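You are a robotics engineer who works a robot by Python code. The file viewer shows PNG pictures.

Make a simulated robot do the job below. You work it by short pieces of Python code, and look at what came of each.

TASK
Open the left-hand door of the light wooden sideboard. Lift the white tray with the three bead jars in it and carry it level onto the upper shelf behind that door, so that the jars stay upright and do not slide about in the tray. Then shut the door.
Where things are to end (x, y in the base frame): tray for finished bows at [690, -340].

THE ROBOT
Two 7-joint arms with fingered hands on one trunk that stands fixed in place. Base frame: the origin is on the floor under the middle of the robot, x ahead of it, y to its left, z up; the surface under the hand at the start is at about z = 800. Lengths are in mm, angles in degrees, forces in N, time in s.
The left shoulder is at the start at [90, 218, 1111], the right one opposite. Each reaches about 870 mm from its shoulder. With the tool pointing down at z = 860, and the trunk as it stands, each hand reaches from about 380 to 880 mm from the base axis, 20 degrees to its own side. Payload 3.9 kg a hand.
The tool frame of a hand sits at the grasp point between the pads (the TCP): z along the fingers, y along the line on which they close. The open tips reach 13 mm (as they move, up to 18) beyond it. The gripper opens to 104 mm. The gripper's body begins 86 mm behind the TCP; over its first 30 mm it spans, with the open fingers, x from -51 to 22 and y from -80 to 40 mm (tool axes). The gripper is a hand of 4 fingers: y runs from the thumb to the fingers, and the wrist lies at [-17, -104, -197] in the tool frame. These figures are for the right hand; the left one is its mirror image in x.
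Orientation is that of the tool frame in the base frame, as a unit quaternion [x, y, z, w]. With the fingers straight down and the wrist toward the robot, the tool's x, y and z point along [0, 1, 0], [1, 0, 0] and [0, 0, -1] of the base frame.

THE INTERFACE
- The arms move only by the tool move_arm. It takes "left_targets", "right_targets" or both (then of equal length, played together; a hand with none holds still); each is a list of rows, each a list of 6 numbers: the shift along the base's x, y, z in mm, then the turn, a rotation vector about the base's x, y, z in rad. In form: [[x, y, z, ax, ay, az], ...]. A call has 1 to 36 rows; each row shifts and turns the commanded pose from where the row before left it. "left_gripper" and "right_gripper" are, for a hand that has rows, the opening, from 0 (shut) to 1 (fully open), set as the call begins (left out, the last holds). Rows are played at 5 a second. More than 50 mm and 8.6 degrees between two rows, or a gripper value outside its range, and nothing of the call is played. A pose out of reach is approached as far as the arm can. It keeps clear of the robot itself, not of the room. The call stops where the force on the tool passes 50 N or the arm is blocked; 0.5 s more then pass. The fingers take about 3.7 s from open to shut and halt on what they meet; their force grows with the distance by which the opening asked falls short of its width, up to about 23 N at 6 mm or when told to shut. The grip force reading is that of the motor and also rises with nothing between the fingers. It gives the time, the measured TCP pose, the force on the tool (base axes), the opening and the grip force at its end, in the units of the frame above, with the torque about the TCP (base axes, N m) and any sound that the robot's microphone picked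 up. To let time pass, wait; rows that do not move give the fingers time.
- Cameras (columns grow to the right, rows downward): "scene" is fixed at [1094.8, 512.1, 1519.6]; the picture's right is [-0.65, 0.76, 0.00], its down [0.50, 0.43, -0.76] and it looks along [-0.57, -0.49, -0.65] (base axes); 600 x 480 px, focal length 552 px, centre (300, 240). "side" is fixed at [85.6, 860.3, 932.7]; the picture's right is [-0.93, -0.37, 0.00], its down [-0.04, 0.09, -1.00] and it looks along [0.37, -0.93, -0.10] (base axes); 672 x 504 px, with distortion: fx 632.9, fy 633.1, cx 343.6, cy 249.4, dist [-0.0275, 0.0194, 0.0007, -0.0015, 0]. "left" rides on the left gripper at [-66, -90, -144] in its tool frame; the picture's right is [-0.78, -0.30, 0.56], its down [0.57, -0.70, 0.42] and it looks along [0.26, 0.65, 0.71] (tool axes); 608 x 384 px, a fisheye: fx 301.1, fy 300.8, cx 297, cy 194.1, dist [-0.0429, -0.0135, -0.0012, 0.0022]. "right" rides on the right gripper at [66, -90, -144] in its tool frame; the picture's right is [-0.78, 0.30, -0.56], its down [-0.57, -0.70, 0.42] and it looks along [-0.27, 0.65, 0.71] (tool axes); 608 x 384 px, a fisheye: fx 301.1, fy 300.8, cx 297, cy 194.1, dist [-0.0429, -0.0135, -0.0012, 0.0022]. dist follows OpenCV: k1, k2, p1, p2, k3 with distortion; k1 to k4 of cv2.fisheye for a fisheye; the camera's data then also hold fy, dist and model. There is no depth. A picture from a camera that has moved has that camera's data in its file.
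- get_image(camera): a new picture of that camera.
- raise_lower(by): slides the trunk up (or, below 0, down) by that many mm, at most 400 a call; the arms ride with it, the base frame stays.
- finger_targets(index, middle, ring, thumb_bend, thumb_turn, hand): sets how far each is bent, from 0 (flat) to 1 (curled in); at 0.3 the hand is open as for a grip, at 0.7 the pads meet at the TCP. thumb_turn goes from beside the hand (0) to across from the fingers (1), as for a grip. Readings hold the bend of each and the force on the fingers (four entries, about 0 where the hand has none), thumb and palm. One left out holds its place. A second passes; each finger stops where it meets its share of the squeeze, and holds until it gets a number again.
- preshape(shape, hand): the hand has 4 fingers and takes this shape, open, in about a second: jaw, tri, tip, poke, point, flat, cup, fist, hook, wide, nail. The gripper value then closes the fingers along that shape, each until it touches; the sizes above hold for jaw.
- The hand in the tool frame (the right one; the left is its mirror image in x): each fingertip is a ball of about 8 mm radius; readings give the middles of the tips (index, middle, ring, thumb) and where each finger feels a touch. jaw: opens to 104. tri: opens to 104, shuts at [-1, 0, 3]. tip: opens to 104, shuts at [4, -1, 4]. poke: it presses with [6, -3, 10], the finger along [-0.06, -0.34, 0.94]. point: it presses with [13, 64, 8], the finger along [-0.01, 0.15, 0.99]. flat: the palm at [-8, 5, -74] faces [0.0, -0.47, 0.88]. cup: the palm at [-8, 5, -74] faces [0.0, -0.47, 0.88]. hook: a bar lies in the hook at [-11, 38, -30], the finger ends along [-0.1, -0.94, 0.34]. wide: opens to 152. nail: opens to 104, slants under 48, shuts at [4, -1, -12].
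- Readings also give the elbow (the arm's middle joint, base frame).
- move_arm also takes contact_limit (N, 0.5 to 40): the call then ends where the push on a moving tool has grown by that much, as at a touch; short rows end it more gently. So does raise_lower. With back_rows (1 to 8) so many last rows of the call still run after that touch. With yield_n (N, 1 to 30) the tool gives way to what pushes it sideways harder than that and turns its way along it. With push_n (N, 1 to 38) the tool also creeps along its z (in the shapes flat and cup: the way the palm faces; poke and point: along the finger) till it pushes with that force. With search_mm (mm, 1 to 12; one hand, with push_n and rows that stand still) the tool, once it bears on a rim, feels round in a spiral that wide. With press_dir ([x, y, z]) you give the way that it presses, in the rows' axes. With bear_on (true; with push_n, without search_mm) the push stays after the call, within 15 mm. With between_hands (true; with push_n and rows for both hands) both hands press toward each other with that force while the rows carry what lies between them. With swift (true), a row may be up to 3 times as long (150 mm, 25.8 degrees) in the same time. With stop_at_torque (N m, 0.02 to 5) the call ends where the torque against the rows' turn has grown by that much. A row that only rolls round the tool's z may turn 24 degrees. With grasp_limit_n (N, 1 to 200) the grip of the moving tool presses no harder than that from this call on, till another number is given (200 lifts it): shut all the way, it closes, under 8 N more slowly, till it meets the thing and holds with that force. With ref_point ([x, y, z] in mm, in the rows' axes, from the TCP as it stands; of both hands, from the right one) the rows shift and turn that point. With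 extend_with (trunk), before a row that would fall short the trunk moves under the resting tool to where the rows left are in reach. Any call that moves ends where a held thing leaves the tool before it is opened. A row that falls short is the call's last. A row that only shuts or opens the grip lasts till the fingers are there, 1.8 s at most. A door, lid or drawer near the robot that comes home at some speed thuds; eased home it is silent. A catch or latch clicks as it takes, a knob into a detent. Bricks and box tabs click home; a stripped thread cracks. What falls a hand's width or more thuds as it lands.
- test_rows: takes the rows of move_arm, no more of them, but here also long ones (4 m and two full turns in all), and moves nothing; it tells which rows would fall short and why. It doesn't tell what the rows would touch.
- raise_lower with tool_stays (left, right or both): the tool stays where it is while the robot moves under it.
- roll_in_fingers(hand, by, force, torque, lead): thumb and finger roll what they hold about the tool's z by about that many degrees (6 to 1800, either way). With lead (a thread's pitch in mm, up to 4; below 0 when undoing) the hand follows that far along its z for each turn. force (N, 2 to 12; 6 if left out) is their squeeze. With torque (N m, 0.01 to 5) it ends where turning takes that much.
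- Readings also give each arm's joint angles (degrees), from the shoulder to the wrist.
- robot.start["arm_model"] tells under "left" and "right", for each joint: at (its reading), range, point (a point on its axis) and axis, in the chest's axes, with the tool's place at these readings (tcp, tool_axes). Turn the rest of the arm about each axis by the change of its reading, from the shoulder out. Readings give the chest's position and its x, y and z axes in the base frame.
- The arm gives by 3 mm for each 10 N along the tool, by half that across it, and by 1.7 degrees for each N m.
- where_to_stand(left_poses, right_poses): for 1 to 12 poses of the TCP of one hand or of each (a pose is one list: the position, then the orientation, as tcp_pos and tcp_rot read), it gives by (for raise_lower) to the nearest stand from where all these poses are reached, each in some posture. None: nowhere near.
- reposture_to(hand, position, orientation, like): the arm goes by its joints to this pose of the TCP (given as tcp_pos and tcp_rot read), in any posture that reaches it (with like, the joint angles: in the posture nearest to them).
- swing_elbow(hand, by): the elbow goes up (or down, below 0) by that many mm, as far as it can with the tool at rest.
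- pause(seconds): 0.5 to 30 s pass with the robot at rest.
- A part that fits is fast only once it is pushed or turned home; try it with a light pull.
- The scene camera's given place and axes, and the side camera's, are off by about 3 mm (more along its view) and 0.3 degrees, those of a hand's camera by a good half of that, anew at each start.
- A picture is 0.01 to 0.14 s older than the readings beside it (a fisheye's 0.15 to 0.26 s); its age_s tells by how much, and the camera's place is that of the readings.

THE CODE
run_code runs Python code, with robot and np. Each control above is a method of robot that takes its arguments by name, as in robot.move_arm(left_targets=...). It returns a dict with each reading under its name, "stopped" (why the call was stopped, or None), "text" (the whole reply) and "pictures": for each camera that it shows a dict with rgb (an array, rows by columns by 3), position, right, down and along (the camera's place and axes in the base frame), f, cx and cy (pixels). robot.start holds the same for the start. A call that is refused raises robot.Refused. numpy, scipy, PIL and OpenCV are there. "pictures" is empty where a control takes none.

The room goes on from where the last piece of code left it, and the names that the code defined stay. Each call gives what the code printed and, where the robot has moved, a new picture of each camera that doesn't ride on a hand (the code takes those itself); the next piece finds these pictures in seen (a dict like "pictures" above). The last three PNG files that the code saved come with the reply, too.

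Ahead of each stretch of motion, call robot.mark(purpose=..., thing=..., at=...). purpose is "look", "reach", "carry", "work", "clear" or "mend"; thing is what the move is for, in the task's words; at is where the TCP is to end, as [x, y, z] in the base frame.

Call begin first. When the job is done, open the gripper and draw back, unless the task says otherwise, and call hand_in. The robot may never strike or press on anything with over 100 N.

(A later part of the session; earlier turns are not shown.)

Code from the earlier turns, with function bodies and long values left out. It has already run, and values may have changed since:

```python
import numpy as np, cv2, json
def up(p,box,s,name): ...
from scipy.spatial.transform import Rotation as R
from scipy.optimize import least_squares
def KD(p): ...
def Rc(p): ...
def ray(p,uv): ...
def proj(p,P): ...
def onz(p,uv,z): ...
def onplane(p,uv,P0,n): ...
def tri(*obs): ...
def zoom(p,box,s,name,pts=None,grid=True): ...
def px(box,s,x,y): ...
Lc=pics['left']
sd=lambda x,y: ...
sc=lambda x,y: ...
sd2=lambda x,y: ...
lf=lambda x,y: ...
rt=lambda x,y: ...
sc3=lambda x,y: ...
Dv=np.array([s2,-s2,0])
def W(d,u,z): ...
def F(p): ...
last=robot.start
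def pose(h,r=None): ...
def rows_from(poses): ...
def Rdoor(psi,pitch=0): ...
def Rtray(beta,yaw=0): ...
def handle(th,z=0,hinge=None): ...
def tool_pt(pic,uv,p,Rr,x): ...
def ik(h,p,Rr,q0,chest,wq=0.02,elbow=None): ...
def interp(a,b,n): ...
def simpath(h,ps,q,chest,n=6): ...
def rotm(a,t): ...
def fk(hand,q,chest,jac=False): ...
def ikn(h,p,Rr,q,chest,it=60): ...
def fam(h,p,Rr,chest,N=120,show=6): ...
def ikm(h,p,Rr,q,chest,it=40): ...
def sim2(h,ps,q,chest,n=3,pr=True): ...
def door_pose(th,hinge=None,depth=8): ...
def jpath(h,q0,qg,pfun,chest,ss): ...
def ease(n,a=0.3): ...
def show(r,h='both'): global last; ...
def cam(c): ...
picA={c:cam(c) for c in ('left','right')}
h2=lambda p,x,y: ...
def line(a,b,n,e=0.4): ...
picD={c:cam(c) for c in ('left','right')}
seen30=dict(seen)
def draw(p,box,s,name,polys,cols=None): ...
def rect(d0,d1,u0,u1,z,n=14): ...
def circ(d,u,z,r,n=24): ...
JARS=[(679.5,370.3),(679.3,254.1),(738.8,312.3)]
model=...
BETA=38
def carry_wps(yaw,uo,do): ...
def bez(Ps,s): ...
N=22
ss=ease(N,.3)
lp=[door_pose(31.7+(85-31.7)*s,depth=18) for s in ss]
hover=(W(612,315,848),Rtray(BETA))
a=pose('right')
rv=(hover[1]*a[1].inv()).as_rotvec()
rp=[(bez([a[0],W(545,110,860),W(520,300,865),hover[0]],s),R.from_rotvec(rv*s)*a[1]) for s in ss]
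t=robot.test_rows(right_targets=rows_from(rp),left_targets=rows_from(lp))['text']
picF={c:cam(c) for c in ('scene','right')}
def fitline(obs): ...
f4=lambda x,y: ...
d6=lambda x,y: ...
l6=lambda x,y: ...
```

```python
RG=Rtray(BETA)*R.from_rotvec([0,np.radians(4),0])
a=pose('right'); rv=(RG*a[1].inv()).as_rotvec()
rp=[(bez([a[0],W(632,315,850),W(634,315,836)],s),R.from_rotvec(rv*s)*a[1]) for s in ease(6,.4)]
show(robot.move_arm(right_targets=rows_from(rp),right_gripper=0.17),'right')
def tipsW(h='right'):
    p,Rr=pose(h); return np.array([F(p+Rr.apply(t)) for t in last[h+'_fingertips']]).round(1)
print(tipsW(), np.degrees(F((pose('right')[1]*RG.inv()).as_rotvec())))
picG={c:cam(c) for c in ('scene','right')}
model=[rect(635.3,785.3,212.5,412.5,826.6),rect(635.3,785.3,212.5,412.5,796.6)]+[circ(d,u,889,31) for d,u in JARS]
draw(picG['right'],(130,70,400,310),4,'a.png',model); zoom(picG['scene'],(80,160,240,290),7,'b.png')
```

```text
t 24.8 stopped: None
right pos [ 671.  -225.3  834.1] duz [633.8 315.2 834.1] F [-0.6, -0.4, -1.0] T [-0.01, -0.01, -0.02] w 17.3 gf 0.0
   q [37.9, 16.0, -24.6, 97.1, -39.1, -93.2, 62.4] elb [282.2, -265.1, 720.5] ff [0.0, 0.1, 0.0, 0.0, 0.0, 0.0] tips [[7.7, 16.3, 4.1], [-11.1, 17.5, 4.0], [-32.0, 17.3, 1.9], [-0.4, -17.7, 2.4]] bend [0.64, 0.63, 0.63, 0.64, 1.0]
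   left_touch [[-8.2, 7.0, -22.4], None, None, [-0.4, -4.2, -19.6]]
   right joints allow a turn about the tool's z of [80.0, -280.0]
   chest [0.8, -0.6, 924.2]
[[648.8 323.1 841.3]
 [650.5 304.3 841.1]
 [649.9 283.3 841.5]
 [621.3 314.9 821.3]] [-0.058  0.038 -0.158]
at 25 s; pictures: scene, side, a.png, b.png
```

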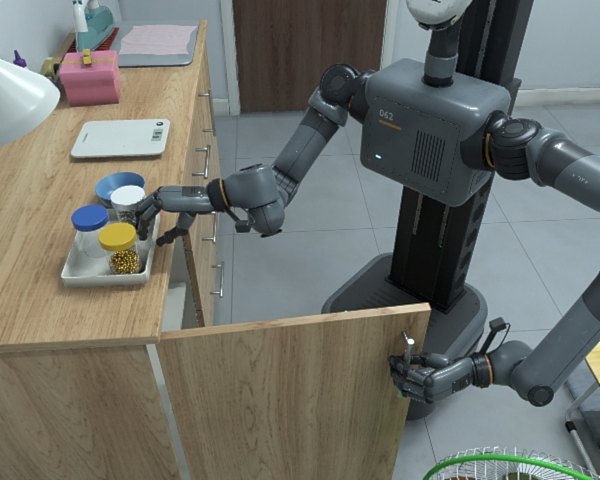

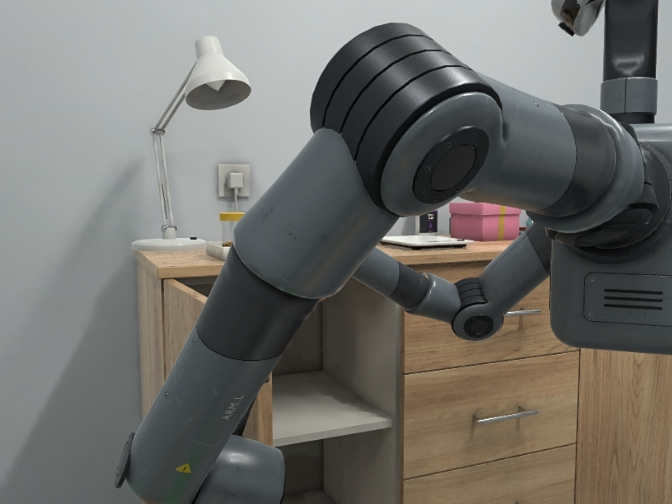

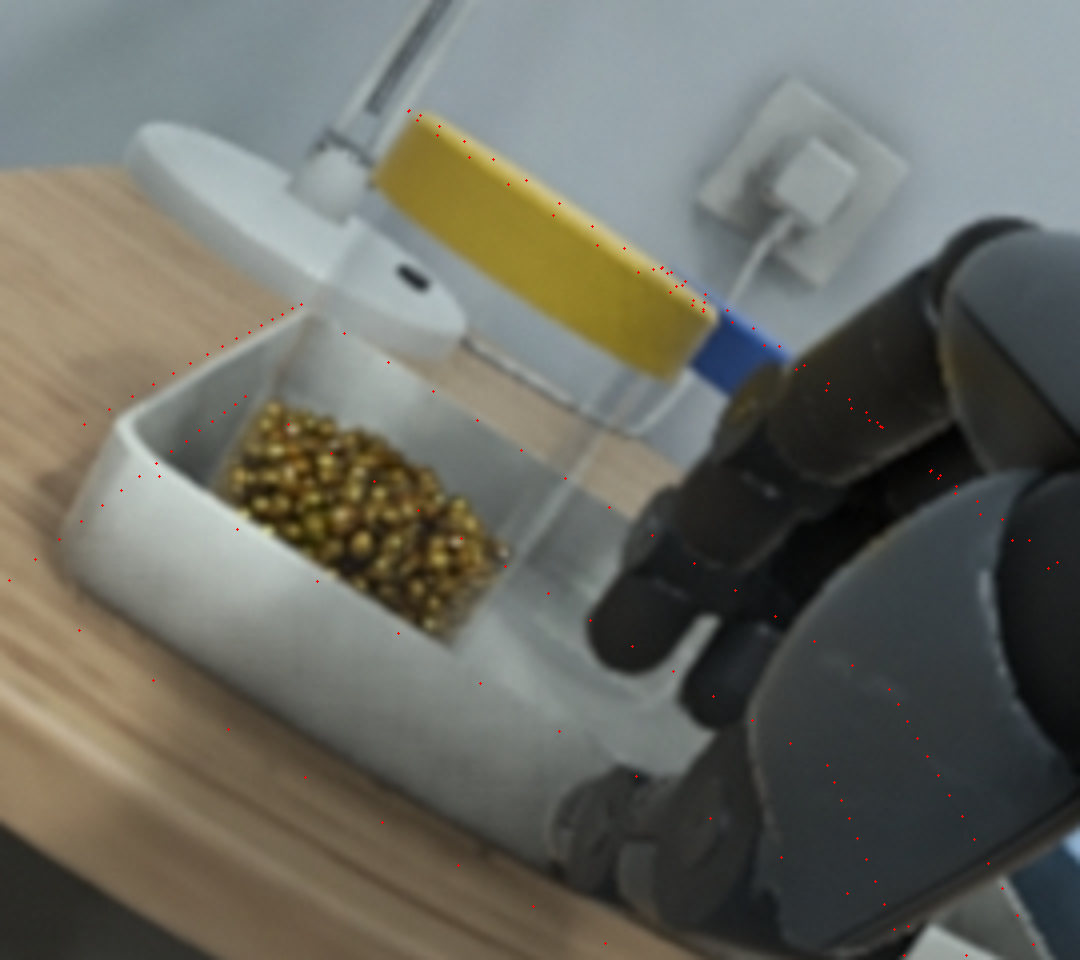

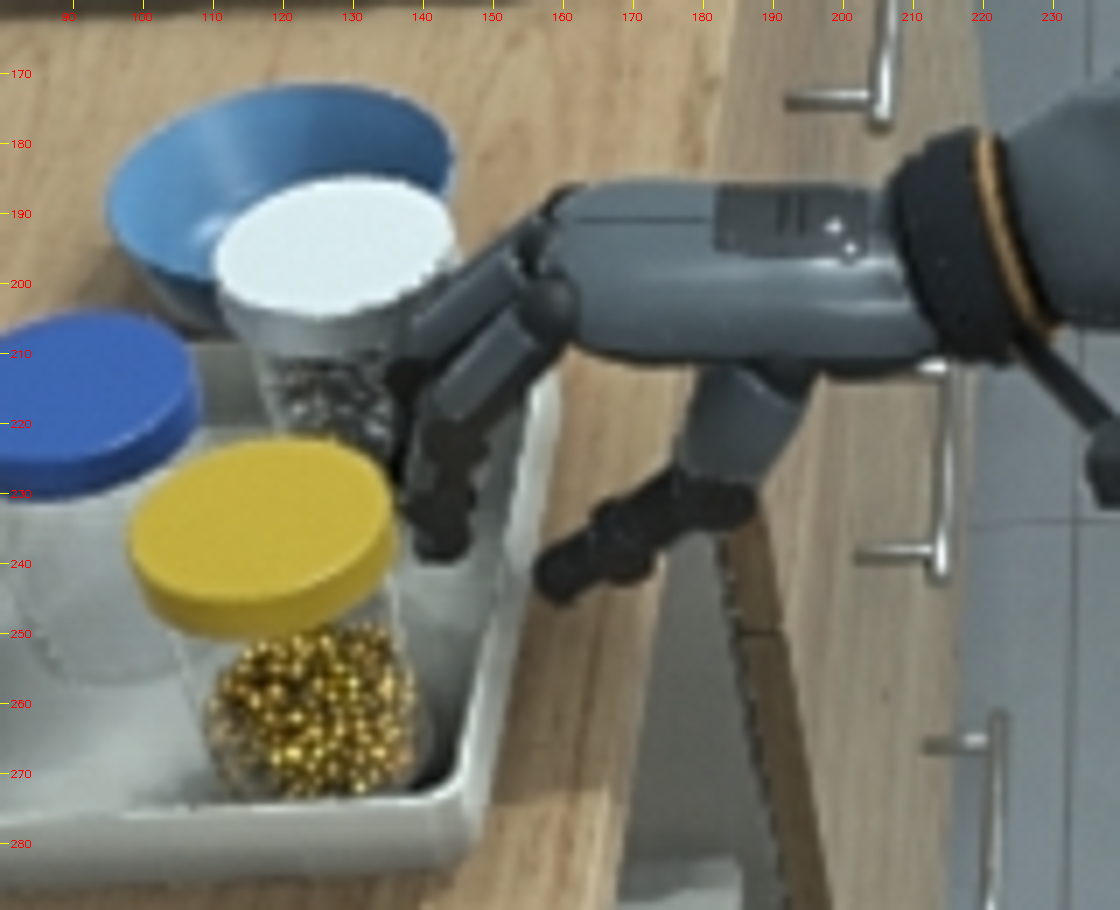

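```python
def drow(d=0,u=0,z=0,rot=(0,0,0)): return list(map(float,np.r_[W(d,u,z),W(*np.radians(rot))]))
rp=[pose('right')]+[(W(*v),RG) for v in [(635,315,817),(635,315,840),(530,290,840),(430,265,820),(425,255,680),(440,250,550),(480,250,480),(658,250,470),(658,250,448)]]
print(robot.test_rows(right_targets=rows_from(rp))['text'])
show(robot.move_arm(right_targets=[drow(.6,0,-4),drow(.6,0,-5),drow(0,0,-4)],contact_limit=4),'right'); print(tipsW())
if last['stopped'] is None:
    picH0=cam('right')
    show(robot.move_arm(right_targets=[drow(z=-1.5),drow(z=-1.5),drow(z=-1)]+[drow()]*5,right_gripper=0.0),'right'); print(tipsW())
picH={c:cam(c) for c in ('scene','right')}
draw(picH['right'],(130,50,400,290),4,'a.png',model); draw(picH['scene'],(50,170,210,300),7,'b.png',model)
```

```text
every row is in reach
right fingertips at the last pose, as now bent (base frame): [[657.0, -292.0, 457.0], [645.0, -307.0, 457.0], [630.0, -321.0, 458.0], [632.0, -279.0, 436.0]]
t 25.7 stopped: None
right pos [ 671.  -227.5  822.9] duz [635.3 313.6 822.9] F [-0.4, 0.2, 0.4] T [0.02, -0.02, -0.01] w 17.3 gf 0.0
   q [36.6, 16.0, -25.0, 96.9, -39.6, -92.3, 63.6] elb [277.4, -269.1, 717.7] ff [0.0, 0.0, 0.0, 0.1, 0.5, 0.0] tips [[7.7, 16.3, 4.1], [-11.1, 17.5, 4.0], [-32.0, 17.3, 1.9], [-0.4, -17.7, 2.4]] bend [0.64, 0.63, 0.63, 0.64, 1.0]
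   left_touch [[-7.2, 6.8, -21.4], None, None, [-0.9, -4.2, -20.0]]
   right_touch [None, None, None, [4.4, -21.0, 12.7]]
   right joints allow a turn about the tool's z of [90.0, -280.0]
   chest [0.7, -0.7, 924.2]
[[650.4 321.5 830.1]
 [652.1 302.8 829.9]
 [651.5 281.8 830.2]
 [622.9 313.4 810.1]]
t 28.0 stopped: None
right pos [ 669.6 -226.1  818.3] duz [633.4 313.6 818.3] F [0.0, -0.2, -0.5] T [0.13, 0.14, 0.0] w 2.5 gf 22.9
   q [36.1, 15.9, -25.0, 96.9, -39.6, -92.2, 63.8] elb [272.9, -267.2, 714.3] ff [11.2, 5.4, 2.4, 0.0, 19.0, 0.0] tips [[7.3, 10.6, 2.8], [-10.9, 7.9, 4.0], [-30.0, 9.2, -0.1], [-0.7, -7.1, 1.7]] bend [0.69, 0.7, 0.69, 0.7, 1.0]
   left_mean force [2.1, -2.32, 0.22]
   left_touch [[-7.6, 6.4, -22.2], None, None, [-0.2, -4.3, -20.0]]
   right_mean force [0.22, -0.29, 0.06]
   right_touch [[8.7, 8.1, -1.5], [-11.1, 3.5, 0.2], [-30.6, 3.8, -3.2], [-1.6, -2.1, 5.4]]
   right joints allow a turn about the tool's z of [90.0, -280.0]
   chest [1.0, -0.8, 924.2]
[[643.2 321.1 822.9]
 [642.5 303.  819.4]
 [641.8 283.7 822.4]
 [628.8 313.  812.6]]
at 28 s; pictures: scene, side, a.png, b.png
```

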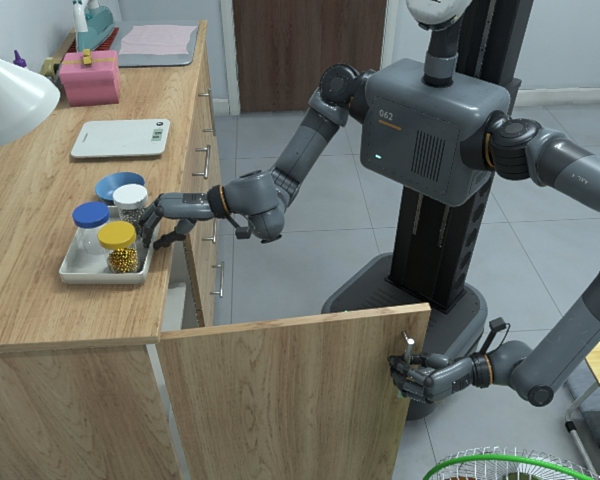

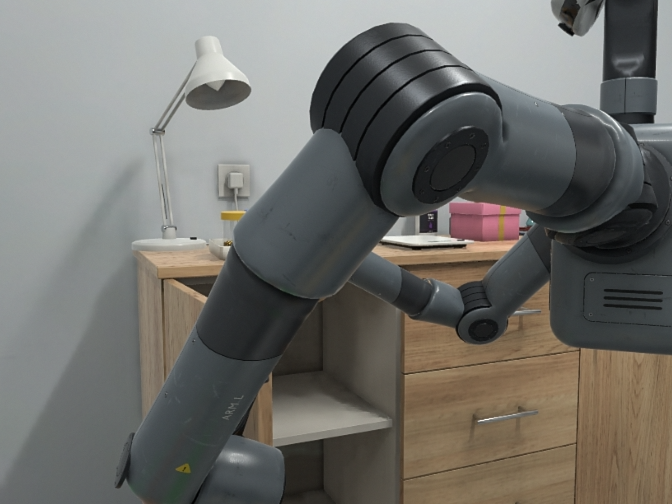

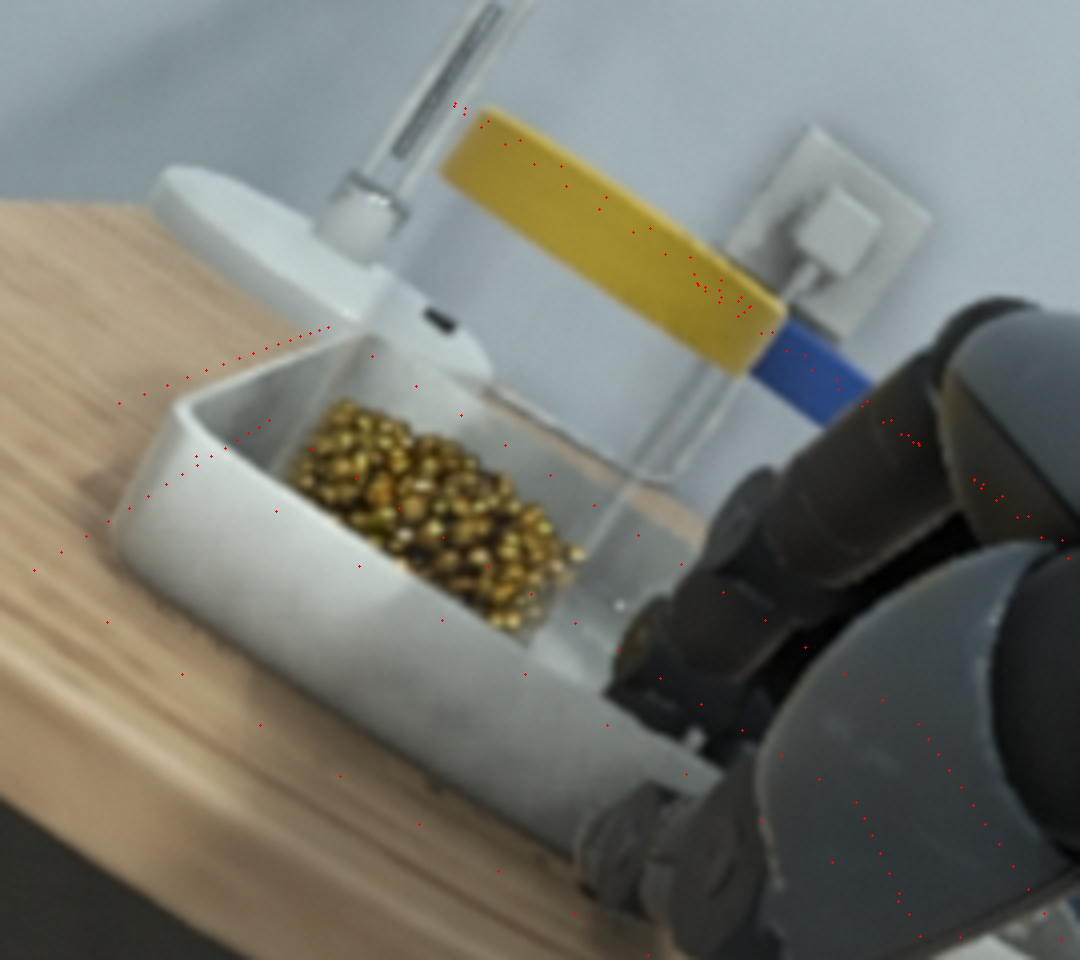

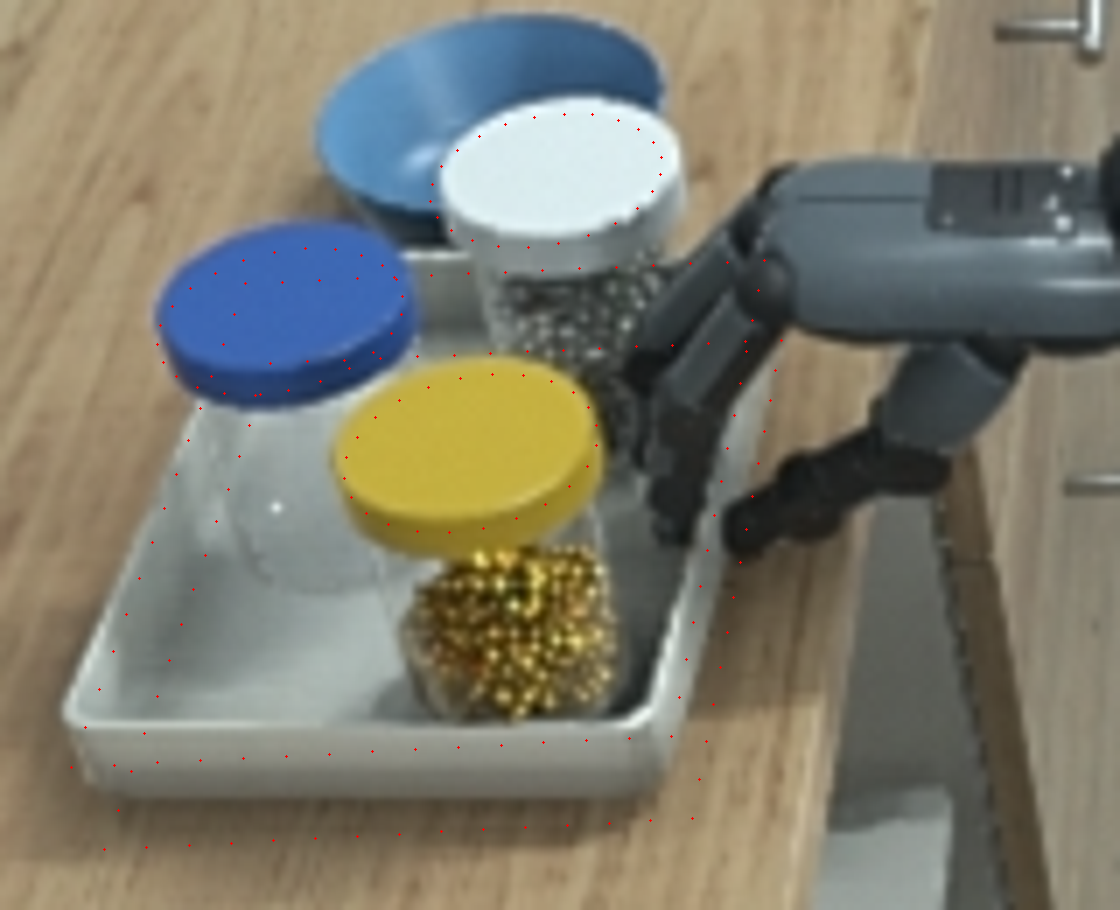

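```python
from scipy.ndimage import map_coordinates, gaussian_filter
C0=W(710.3,312.5,800)
def tray_T(v): return R.from_rotvec(W(*np.radians(v[3:]))),C0+W(*v[:3])
def tp(v,Pw):
    Rr,c=tray_T(v); return Rr.apply(np.array(Pw)-C0)+c
g4=lambda x,y:(picG['right'],px((130,70),4,x,y))
cpos=picG['right']['position']; ny=W(*JARS[0],0)-cpos; ny[2]=0; ny/=np.linalg.norm(ny)
FEAT={'FL':onz(*g4(124,425),827),'BL':onplane(*g4(312,310),W(783,0,0),Dv)}
for n,xy in dict(yTL=(416,112),yBL=(375,180),yTR=(716,317),yBR=(675,380)).items(): FEAT[n]=onplane(*g4(*xy),W(*JARS[0],0),ny)
for n,xy,z in [('sw',(527,210),889),('sb',(297,332),889),('sy',(463,443),889),('sBL',(126,697),827),('sFL',(638,680),827)]: FEAT[n]=onz(*sc(*xy),z)
def fit_tray(obs,v0=np.zeros(6)):
    f=lambda v:np.concatenate([proj(p,tp(v,FEAT[n]))[0]-uv for n,(p,uv) in obs.items()])
    s=least_squares(f,v0); return s.x,np.abs(s.fun).max()
hh=lambda x,y:(picH['right'],px((130,50),4,x,y)); hs=lambda x,y:(picH['scene'],px((50,170),7,x,y))
obsH=dict(FL=hh(183,408),BL=hh(358,325),yTL=hh(485,106),yBL=hh(441,174),yTR=hh(787,310),yBR=hh(745,376),sw=hs(560,167),sb=hs(285,297),sy=hs(464,438),sBL=hs(63,711),sFL=hs(650,710))
vH,e=fit_tray(obsH); print('shift d,u,z; rot about d,u,z',vH,e)
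print(fit_tray({k:v for k,v in obsH.items() if k[0]!='s'}))
for c in [(640,217),(640,408),(781,217),(781,408)]: print(F(tp(vH,W(*c,800))))
poseH=pose('right'); print(np.degrees(F((poseH[1]*RG.inv()).as_rotvec())))
```

```text
shift d,u,z; rot about d,u,z [ 1.638 -3.627  3.441 -0.128 -1.433 -0.94 ] 2.0642034379785343
(array([ 0.854, -3.519,  3.605, -0.324, -0.959, -0.01 ]), np.float64(0.6160251850032807))
[640.1   214.537 801.876]
[643.238 405.511 801.487]
[781.037 212.228 805.405]
[784.175 403.202 805.016]
[-0.063  0.426 -0.081]
at 28 s; pictures: none, as the robot has not moved
```

```python
robot.mark(purpose='carry',thing='white tray with the three bead jars',at=[float(v) for v in W(656,251,447)])
show(robot.move_arm(right_targets=[drow(0,0,1.5),drow(0,0,3),drow(-.5,0,4),drow(-1,0,4),drow(-1.5,0,2.5),drow(-1,0,1)]),'right'); print(tipsW())
picI={c:cam(c) for c in ('scene','right','side')}
poseI=pose('right')
def rigid(v,pa,pb):
    Rr,c=tray_T(v); dR=pb[1]*pa[1].inv(); c2=pb[0]+dR.apply(c-pa[0]); return np.r_[F(c2-C0),np.degrees(F((dR*Rr).as_rotvec()))]
vI=rigid(vH,poseH,poseI); print(vI)
fp=[np.array([tp(vI,FEAT[n]) for n in FEAT if n[0]!='s'])]; fs=[np.array([tp(vI,FEAT[n]) for n in FEAT if n[0]=='s'])]
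draw(picI['right'],(130,50,400,290),4,'a.png',fp); draw(picI['scene'],(50,170,210,300),7,'b.png',fs)
```

```text
t 29.7 stopped: None
right pos [ 666.5 -222.7  835.4] duz [628.8 313.8 835.4] F [0.3, 0.1, -3.7] T [0.16, 0.11, 0.0] w 1.8 gf 23.3
   q [37.7, 15.5, -24.7, 97.8, -39.6, -93.6, 62.0] elb [281.8, -263.2, 719.7] ff [12.0, 5.8, 1.9, 0.0, 19.9, 0.0] tips [[7.3, 10.6, 2.8], [-10.9, 7.9, 4.0], [-30.0, 9.2, -0.1], [-0.7, -7.1, 1.7]] bend [0.69, 0.7, 0.7, 0.7, 1.0]
   left_touch [[-8.9, 7.1, -21.9], None, None, [0.0, -4.2, -20.0]]
   right_touch [[8.8, 7.9, -1.7], [-10.4, 3.0, 0.8], [-29.8, 3.8, -4.3], [-1.0, -2.1, 5.2]]
   right joints allow a turn about the tool's z of [80.0, -280.0]
   chest [1.1, -0.8, 924.2]
[[638.6 321.3 840.1]
 [637.9 303.2 836.5]
 [637.1 283.9 839.6]
 [624.2 313.2 829.7]]
[-2.928 -3.682 20.789 -0.275 -1.606 -1.106]
at 30 s; pictures: scene, side, a.png, b.png
```

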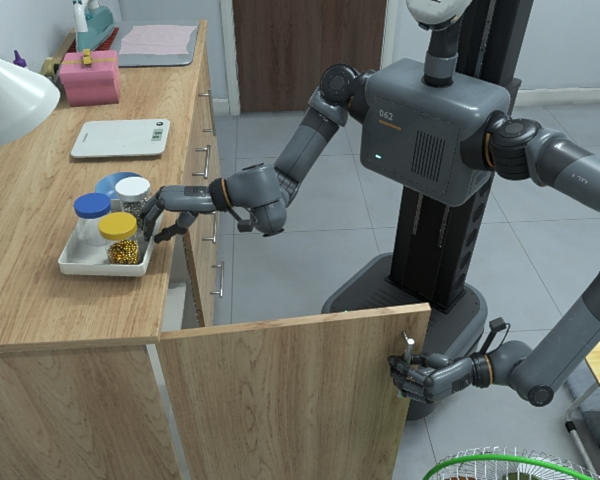

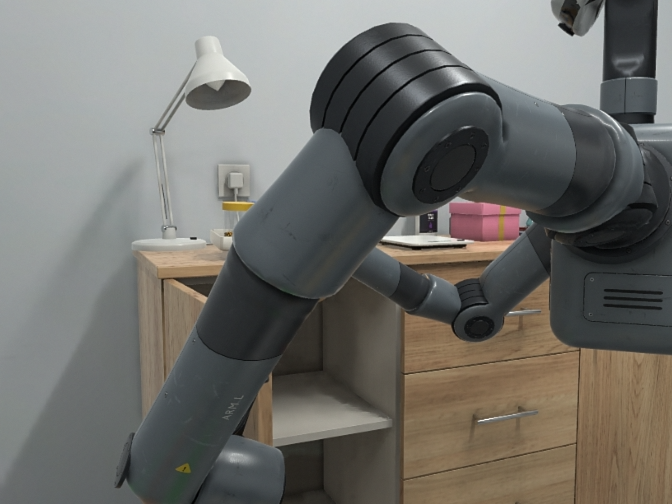

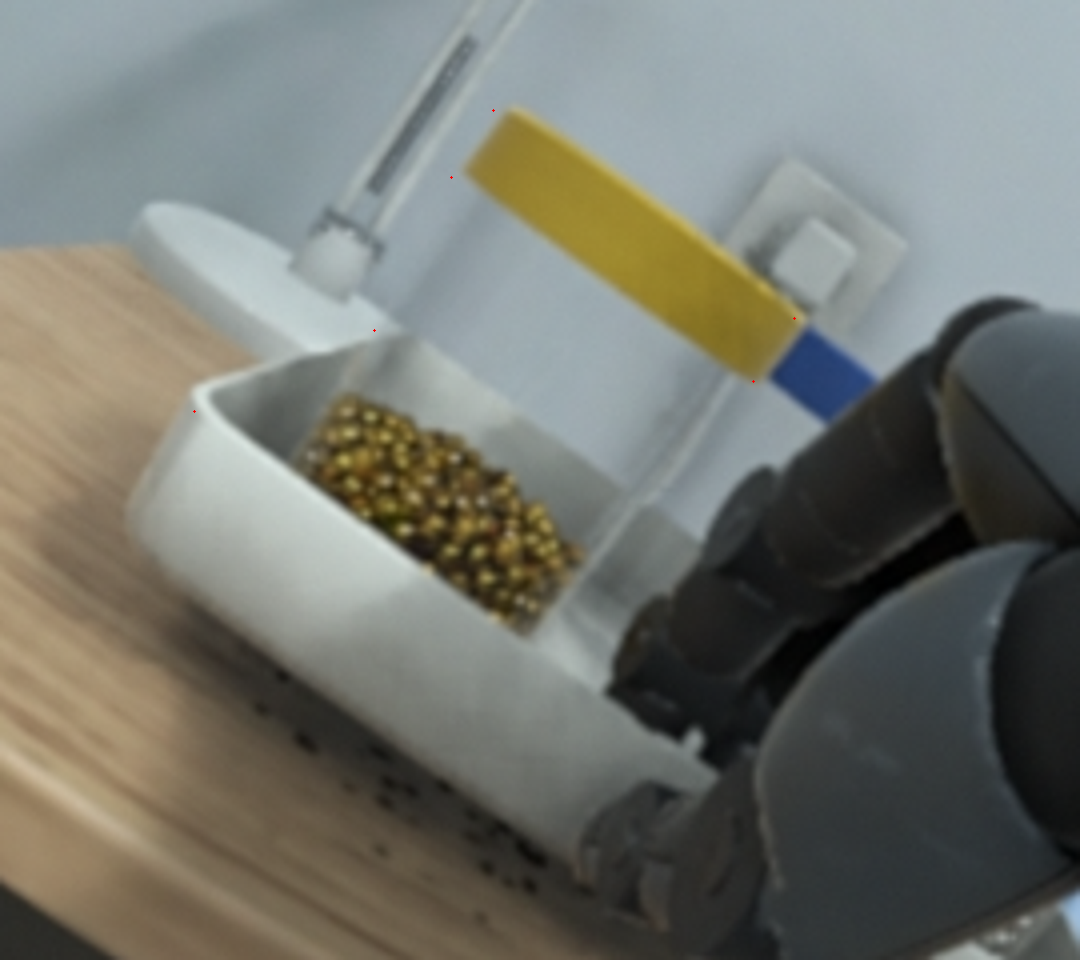

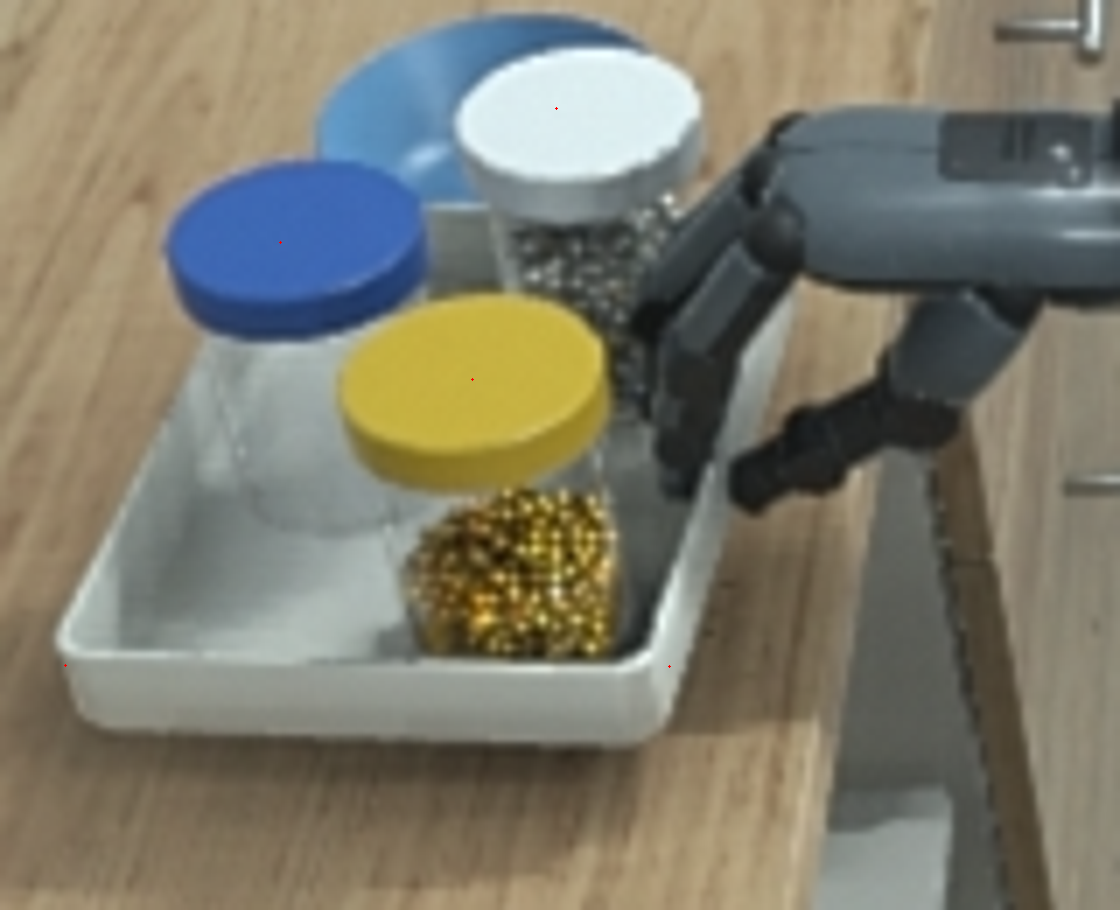

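```python
hh=lambda x,y:(picI['right'],px((130,50),4,x,y)); hs=lambda x,y:(picI['scene'],px((50,170),7,x,y))
obsI=dict(FL=hh(201,393),BL=hh(395,330),yTL=hh(513,109),yBL=hh(466,174),yTR=hh(807,321),yBR=hh(760,382),sw=hs(578,114),sb=hs(295,232),sy=hs(472,372),sBL=hs(56,640),sFL=hs(652,657))
vI2,e=fit_tray(obsI); print('shift d,u,z; rot about d,u,z',vI2,e)
print(fit_tray({k:v for k,v in obsI.items() if k[0]!='s'}))
r=robot.get_image(camera='right'); picI2=r['pictures']['right']; print(r.get('time'))
def ymask(p):
    h=cv2.cvtColor(p['rgb'],cv2.COLOR_RGB2HSV); m=((h[...,0]>19)&(h[...,0]<33)&(h[...,1]>140)).astype(np.uint8); m[150:]=0; m[:,:215]=0
    n,lab,st,cen=cv2.connectedComponentsWithStats(m); k=1+np.argmax(st[1:,4]); return cen[k].round(2),st[k]
print(ymask(picH['right']),ymask(picI['right']),ymask(picI2))
```

```text
shift d,u,z; rot about d,u,z [-4.306 -4.591 20.764  1.267 -1.961 -3.649] 1.0064075451080612
(array([-3.771, -4.599, 20.844,  1.144, -1.837, -3.375]), np.float64(0.5830171460926863))
None
(array([282.72, 109.67]), array([ 243,   79,   80,   62, 1761], dtype=int32)) (array([288.17, 110.65]), array([ 249,   80,   79,   63, 1734], dtype=int32)) (array([288.24, 110.68]), array([ 249,   80,   79,   62, 1726], dtype=int32))
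at 30 s; pictures: none, as the robot has not moved
```

```python
a=pose('right'); corr=W(*np.radians([-1.3,1.5,3.5]))
rp=[(bez([a[0],W(560,305,845),W(470,290,843),W(426,282,832)],s),R.from_rotvec(corr*s)*a[1]) for s in ease(16,.35)]
t=robot.test_rows(right_targets=rows_from(rp+[(W(*v),rp[-1][1]) for v in [(420,270,680),(450,260,550),(656,251,465),(656,251,445)]]))['text']; print(t)
if t.startswith('every'):
    show(robot.move_arm(right_targets=rows_from(rp)),'right')
    picJ={c:cam(c) for c in ('scene','right','left')}; poseJ=pose('right'); print(ymask(picJ['right']))
    vJ=rigid(vI2,poseI,poseJ); print(vJ)
    fp=[np.array([tp(vJ,FEAT[n]) for n in FEAT if n[0]!='s'])]; fs=[np.array([tp(vJ,FEAT[n]) for n in FEAT if n[0]=='s'])]
    draw(picJ['right'],(130,50,400,290),4,'a.png',fp); draw(picJ['scene'],(160,150,320,280),7,'b.png',fs)
```

```text
every row is in reach
right fingertips at the last pose, as now bent (base frame): [[655.0, -286.0, 448.0], [642.0, -300.0, 446.0], [629.0, -314.0, 449.0], [639.0, -283.0, 439.0]]
t 33.2 stopped: None
right pos [ 501.1 -102.3  832.9] duz [426.7 282.  832.9] F [0.6, -1.0, -3.2] T [0.16, 0.15, 0.03] w 2.2 gf 23.0
   q [30.2, 4.6, -44.6, 117.1, -56.8, -115.4, 55.4] elb [235.8, -208.6, 684.0] ff [11.9, 7.0, 0.9, 0.0, 19.9, 0.0] tips [[7.3, 10.6, 2.8], [-10.9, 7.9, 4.0], [-30.0, 9.2, -0.1], [-0.7, -7.1, 1.7]] bend [0.69, 0.7, 0.69, 0.7, 1.0]
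   left_touch [[-7.9, 7.3, -22.1], None, None, [-0.4, -4.1, -19.9]]
   right_touch [[8.0, 5.9, -2.1], [-11.6, 4.4, 0.9], [-30.2, 4.1, -3.0], [0.3, -1.8, 5.0]]
   right joints allow a turn about the tool's z of [20.0, -310.0]
   chest [1.0, -0.7, 923.9]
(array([288.91, 110.07]), array([ 250,   79,   79,   64, 1755], dtype=int32))
[-206.455  -32.33    16.94    -0.154   -0.916   -0.322]
at 33 s; pictures: scene, side, a.png, b.png
```

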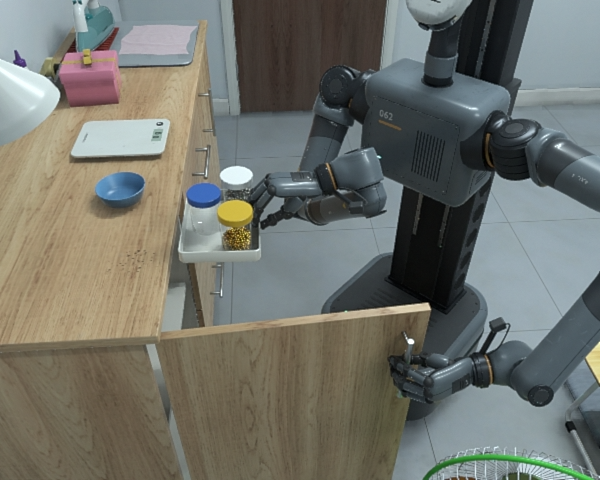

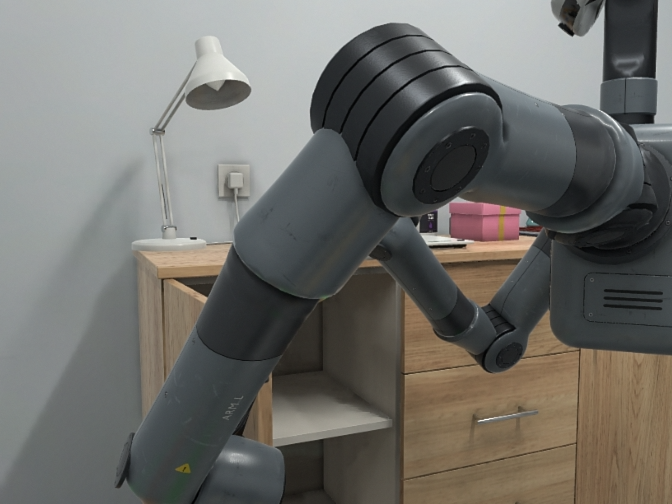

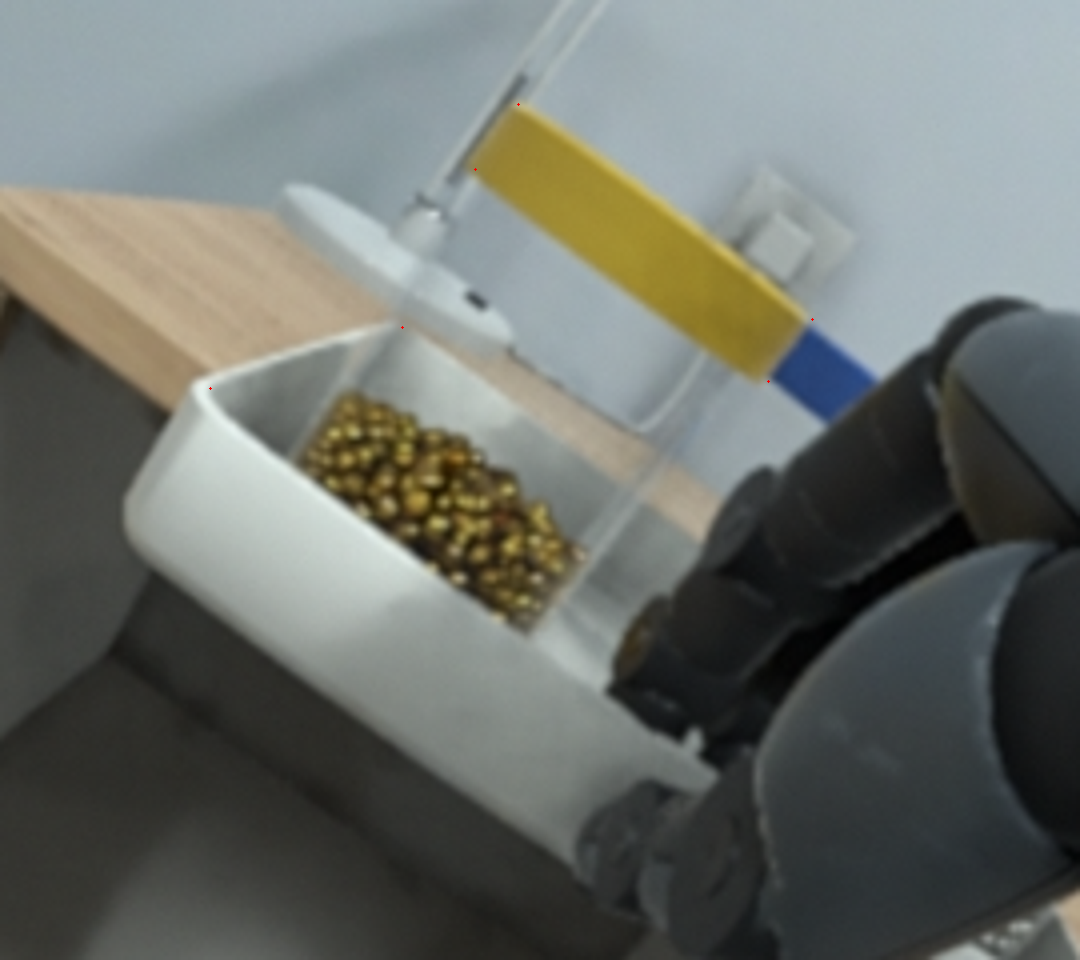

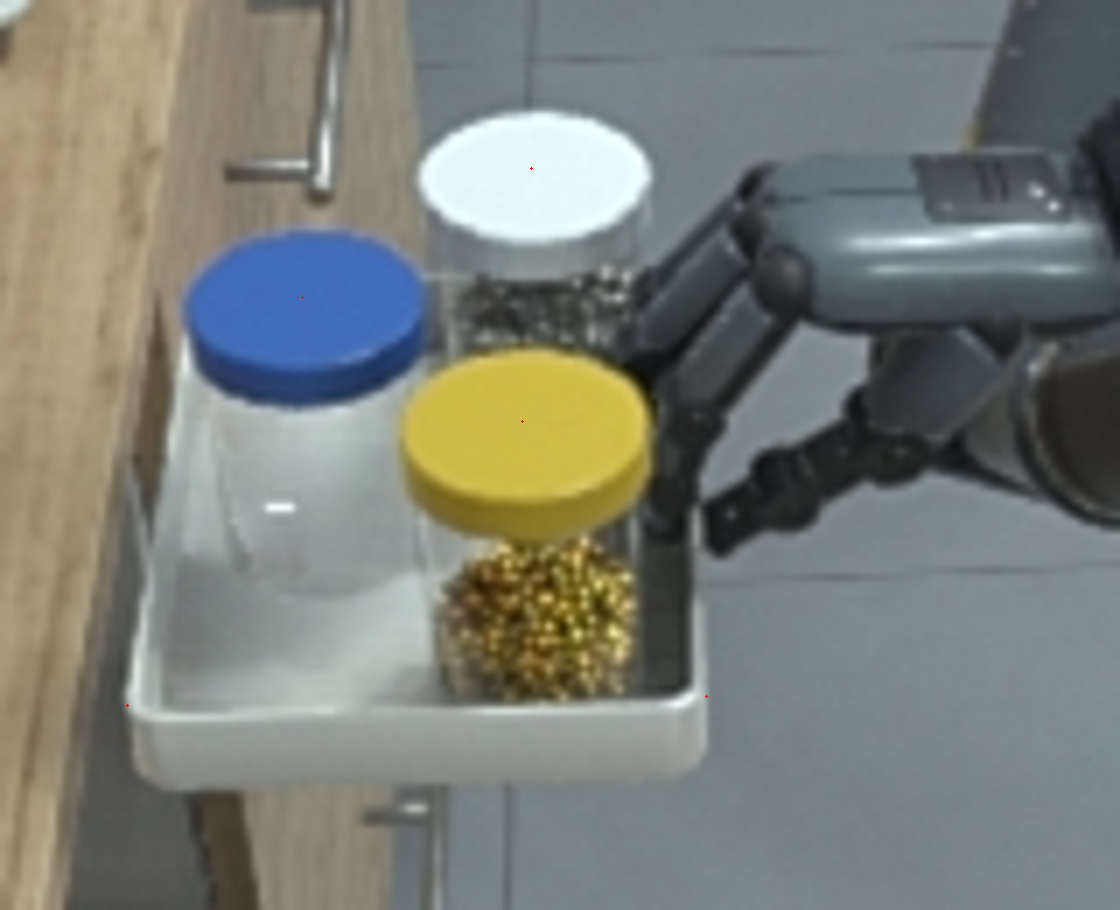

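```python
a=pose('right'); corr=W(*np.radians([0,0.5,0.3]))
rp=[(bez([a[0],W(426,275,660),W(405,258,470),W(500,250,478),W(653,249.5,466)],s),R.from_rotvec(corr*s)*a[1]) for s in ease(32,.22)]
for p,_ in rp[::2]:
    f=F(p); print(f.round(),'far edge',round(f[0]+153),'bottom',round(f[2]-17),'jar top',round(f[2]+75))
t=robot.test_rows(right_targets=rows_from(rp))['text']; print(t)
ok=all((F(p)[0]+153<595) or (F(p)[2]+75<730) for p,_ in rp) and min(p[2] for p,_ in rp)>460
if t.startswith('every') and ok:
    show(robot.move_arm(right_targets=rows_from(rp)),'right')
    picK={c:cam(c) for c in ('scene','right','side')}; poseK=pose('right'); print(ymask(picK['right']))
    vK=rigid(vI2,poseI,poseK); print(vK,F(tray_T(vK)[1]),tray_T(vK)[1])
    mk=[tp(vK,m) for m in [rect(635.3,785.3,212.5,412.5,827)]+[circ(d,u,889,31) for d,u in JARS]]+[rect(650,1030,37,504,429,30)]
    draw(picK['right'],(0,0,608,384),2,'a.png',mk); draw(picK['side'],(250,330,410,470),7,'b.png',mk)
```

```text
[427. 282. 833.] far edge 580 bottom 816 jar top 908
[427. 282. 822.] far edge 580 bottom 805 jar top 897
[426. 280. 790.] far edge 579 bottom 773 jar top 865
[425. 278. 744.] far edge 578 bottom 727 jar top 819
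[425. 274. 695.] far edge 578 bottom 678 jar top 770
[427. 271. 649.] far edge 580 bottom 632 jar top 724
[431. 268. 608.] far edge 584 bottom 591 jar top 683
[439. 264. 572.] far edge 592 bottom 555 jar top 647
[451. 261. 542.] far edge 604 bottom 525 jar top 617
[467. 258. 518.] far edge 620 bottom 501 jar top 593
[488. 256. 499.] far edge 641 bottom 482 jar top 574
[514. 254. 486.] far edge 667 bottom 469 jar top 561
[545. 252. 477.] far edge 698 bottom 460 jar top 552
[581. 251. 472.] far edge 734 bottom 455 jar top 547
[616. 250. 469.] far edge 769 bottom 452 jar top 544
[643. 250. 467.] far edge 796 bottom 450 jar top 542
[653. 250. 466.] far edge 806 bottom 449 jar top 541
every row is in reach
right fingertips at the last pose, as now bent (base frame): [[651.0, -284.0, 468.0], [639.0, -298.0, 465.0], [626.0, -312.0, 469.0], [635.0, -281.0, 459.0]]
t 40.0 stopped: None
right pos [ 638.6 -284.   464.3] duz [652.4 250.7 464.3] F [0.4, -0.2, -3.4] T [0.17, 0.09, 0.0] w 2.2 gf 23.1
   q [16.5, 24.7, -42.7, 67.1, -49.6, -64.7, 111.4] elb [178.8, -319.1, 670.0] ff [13.3, 6.4, 1.8, 0.0, 21.7, 0.0] tips [[8.0, 9.4, 3.7], [-10.9, 7.8, 2.1], [-30.0, 7.7, 0.6], [-0.7, -7.1, 1.7]] bend [0.7, 0.7, 0.7, 0.7, 1.0]
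   left_touch [[-7.3, 6.8, -22.5], None, None, [0.1, -3.5, -20.1]]
   right_touch [[7.8, 6.2, -1.0], [-11.6, 3.0, -0.6], [-31.2, 2.5, -1.9], [-1.2, -2.1, 5.0]]
   right joints allow a turn about the tool's z of [100.0, -360.0]
   chest [0.9, -1.6, 924.3]
(array([289.77, 108.74]), array([ 250,   76,   82,   67, 2083], dtype=int32))
[  19.091  -62.957 -352.485   -0.043   -0.304    0.121] [729.391 249.543 447.515] [ 692.21  -339.304  447.515]
at 40 s; pictures: scene, side, a.png, b.png
```

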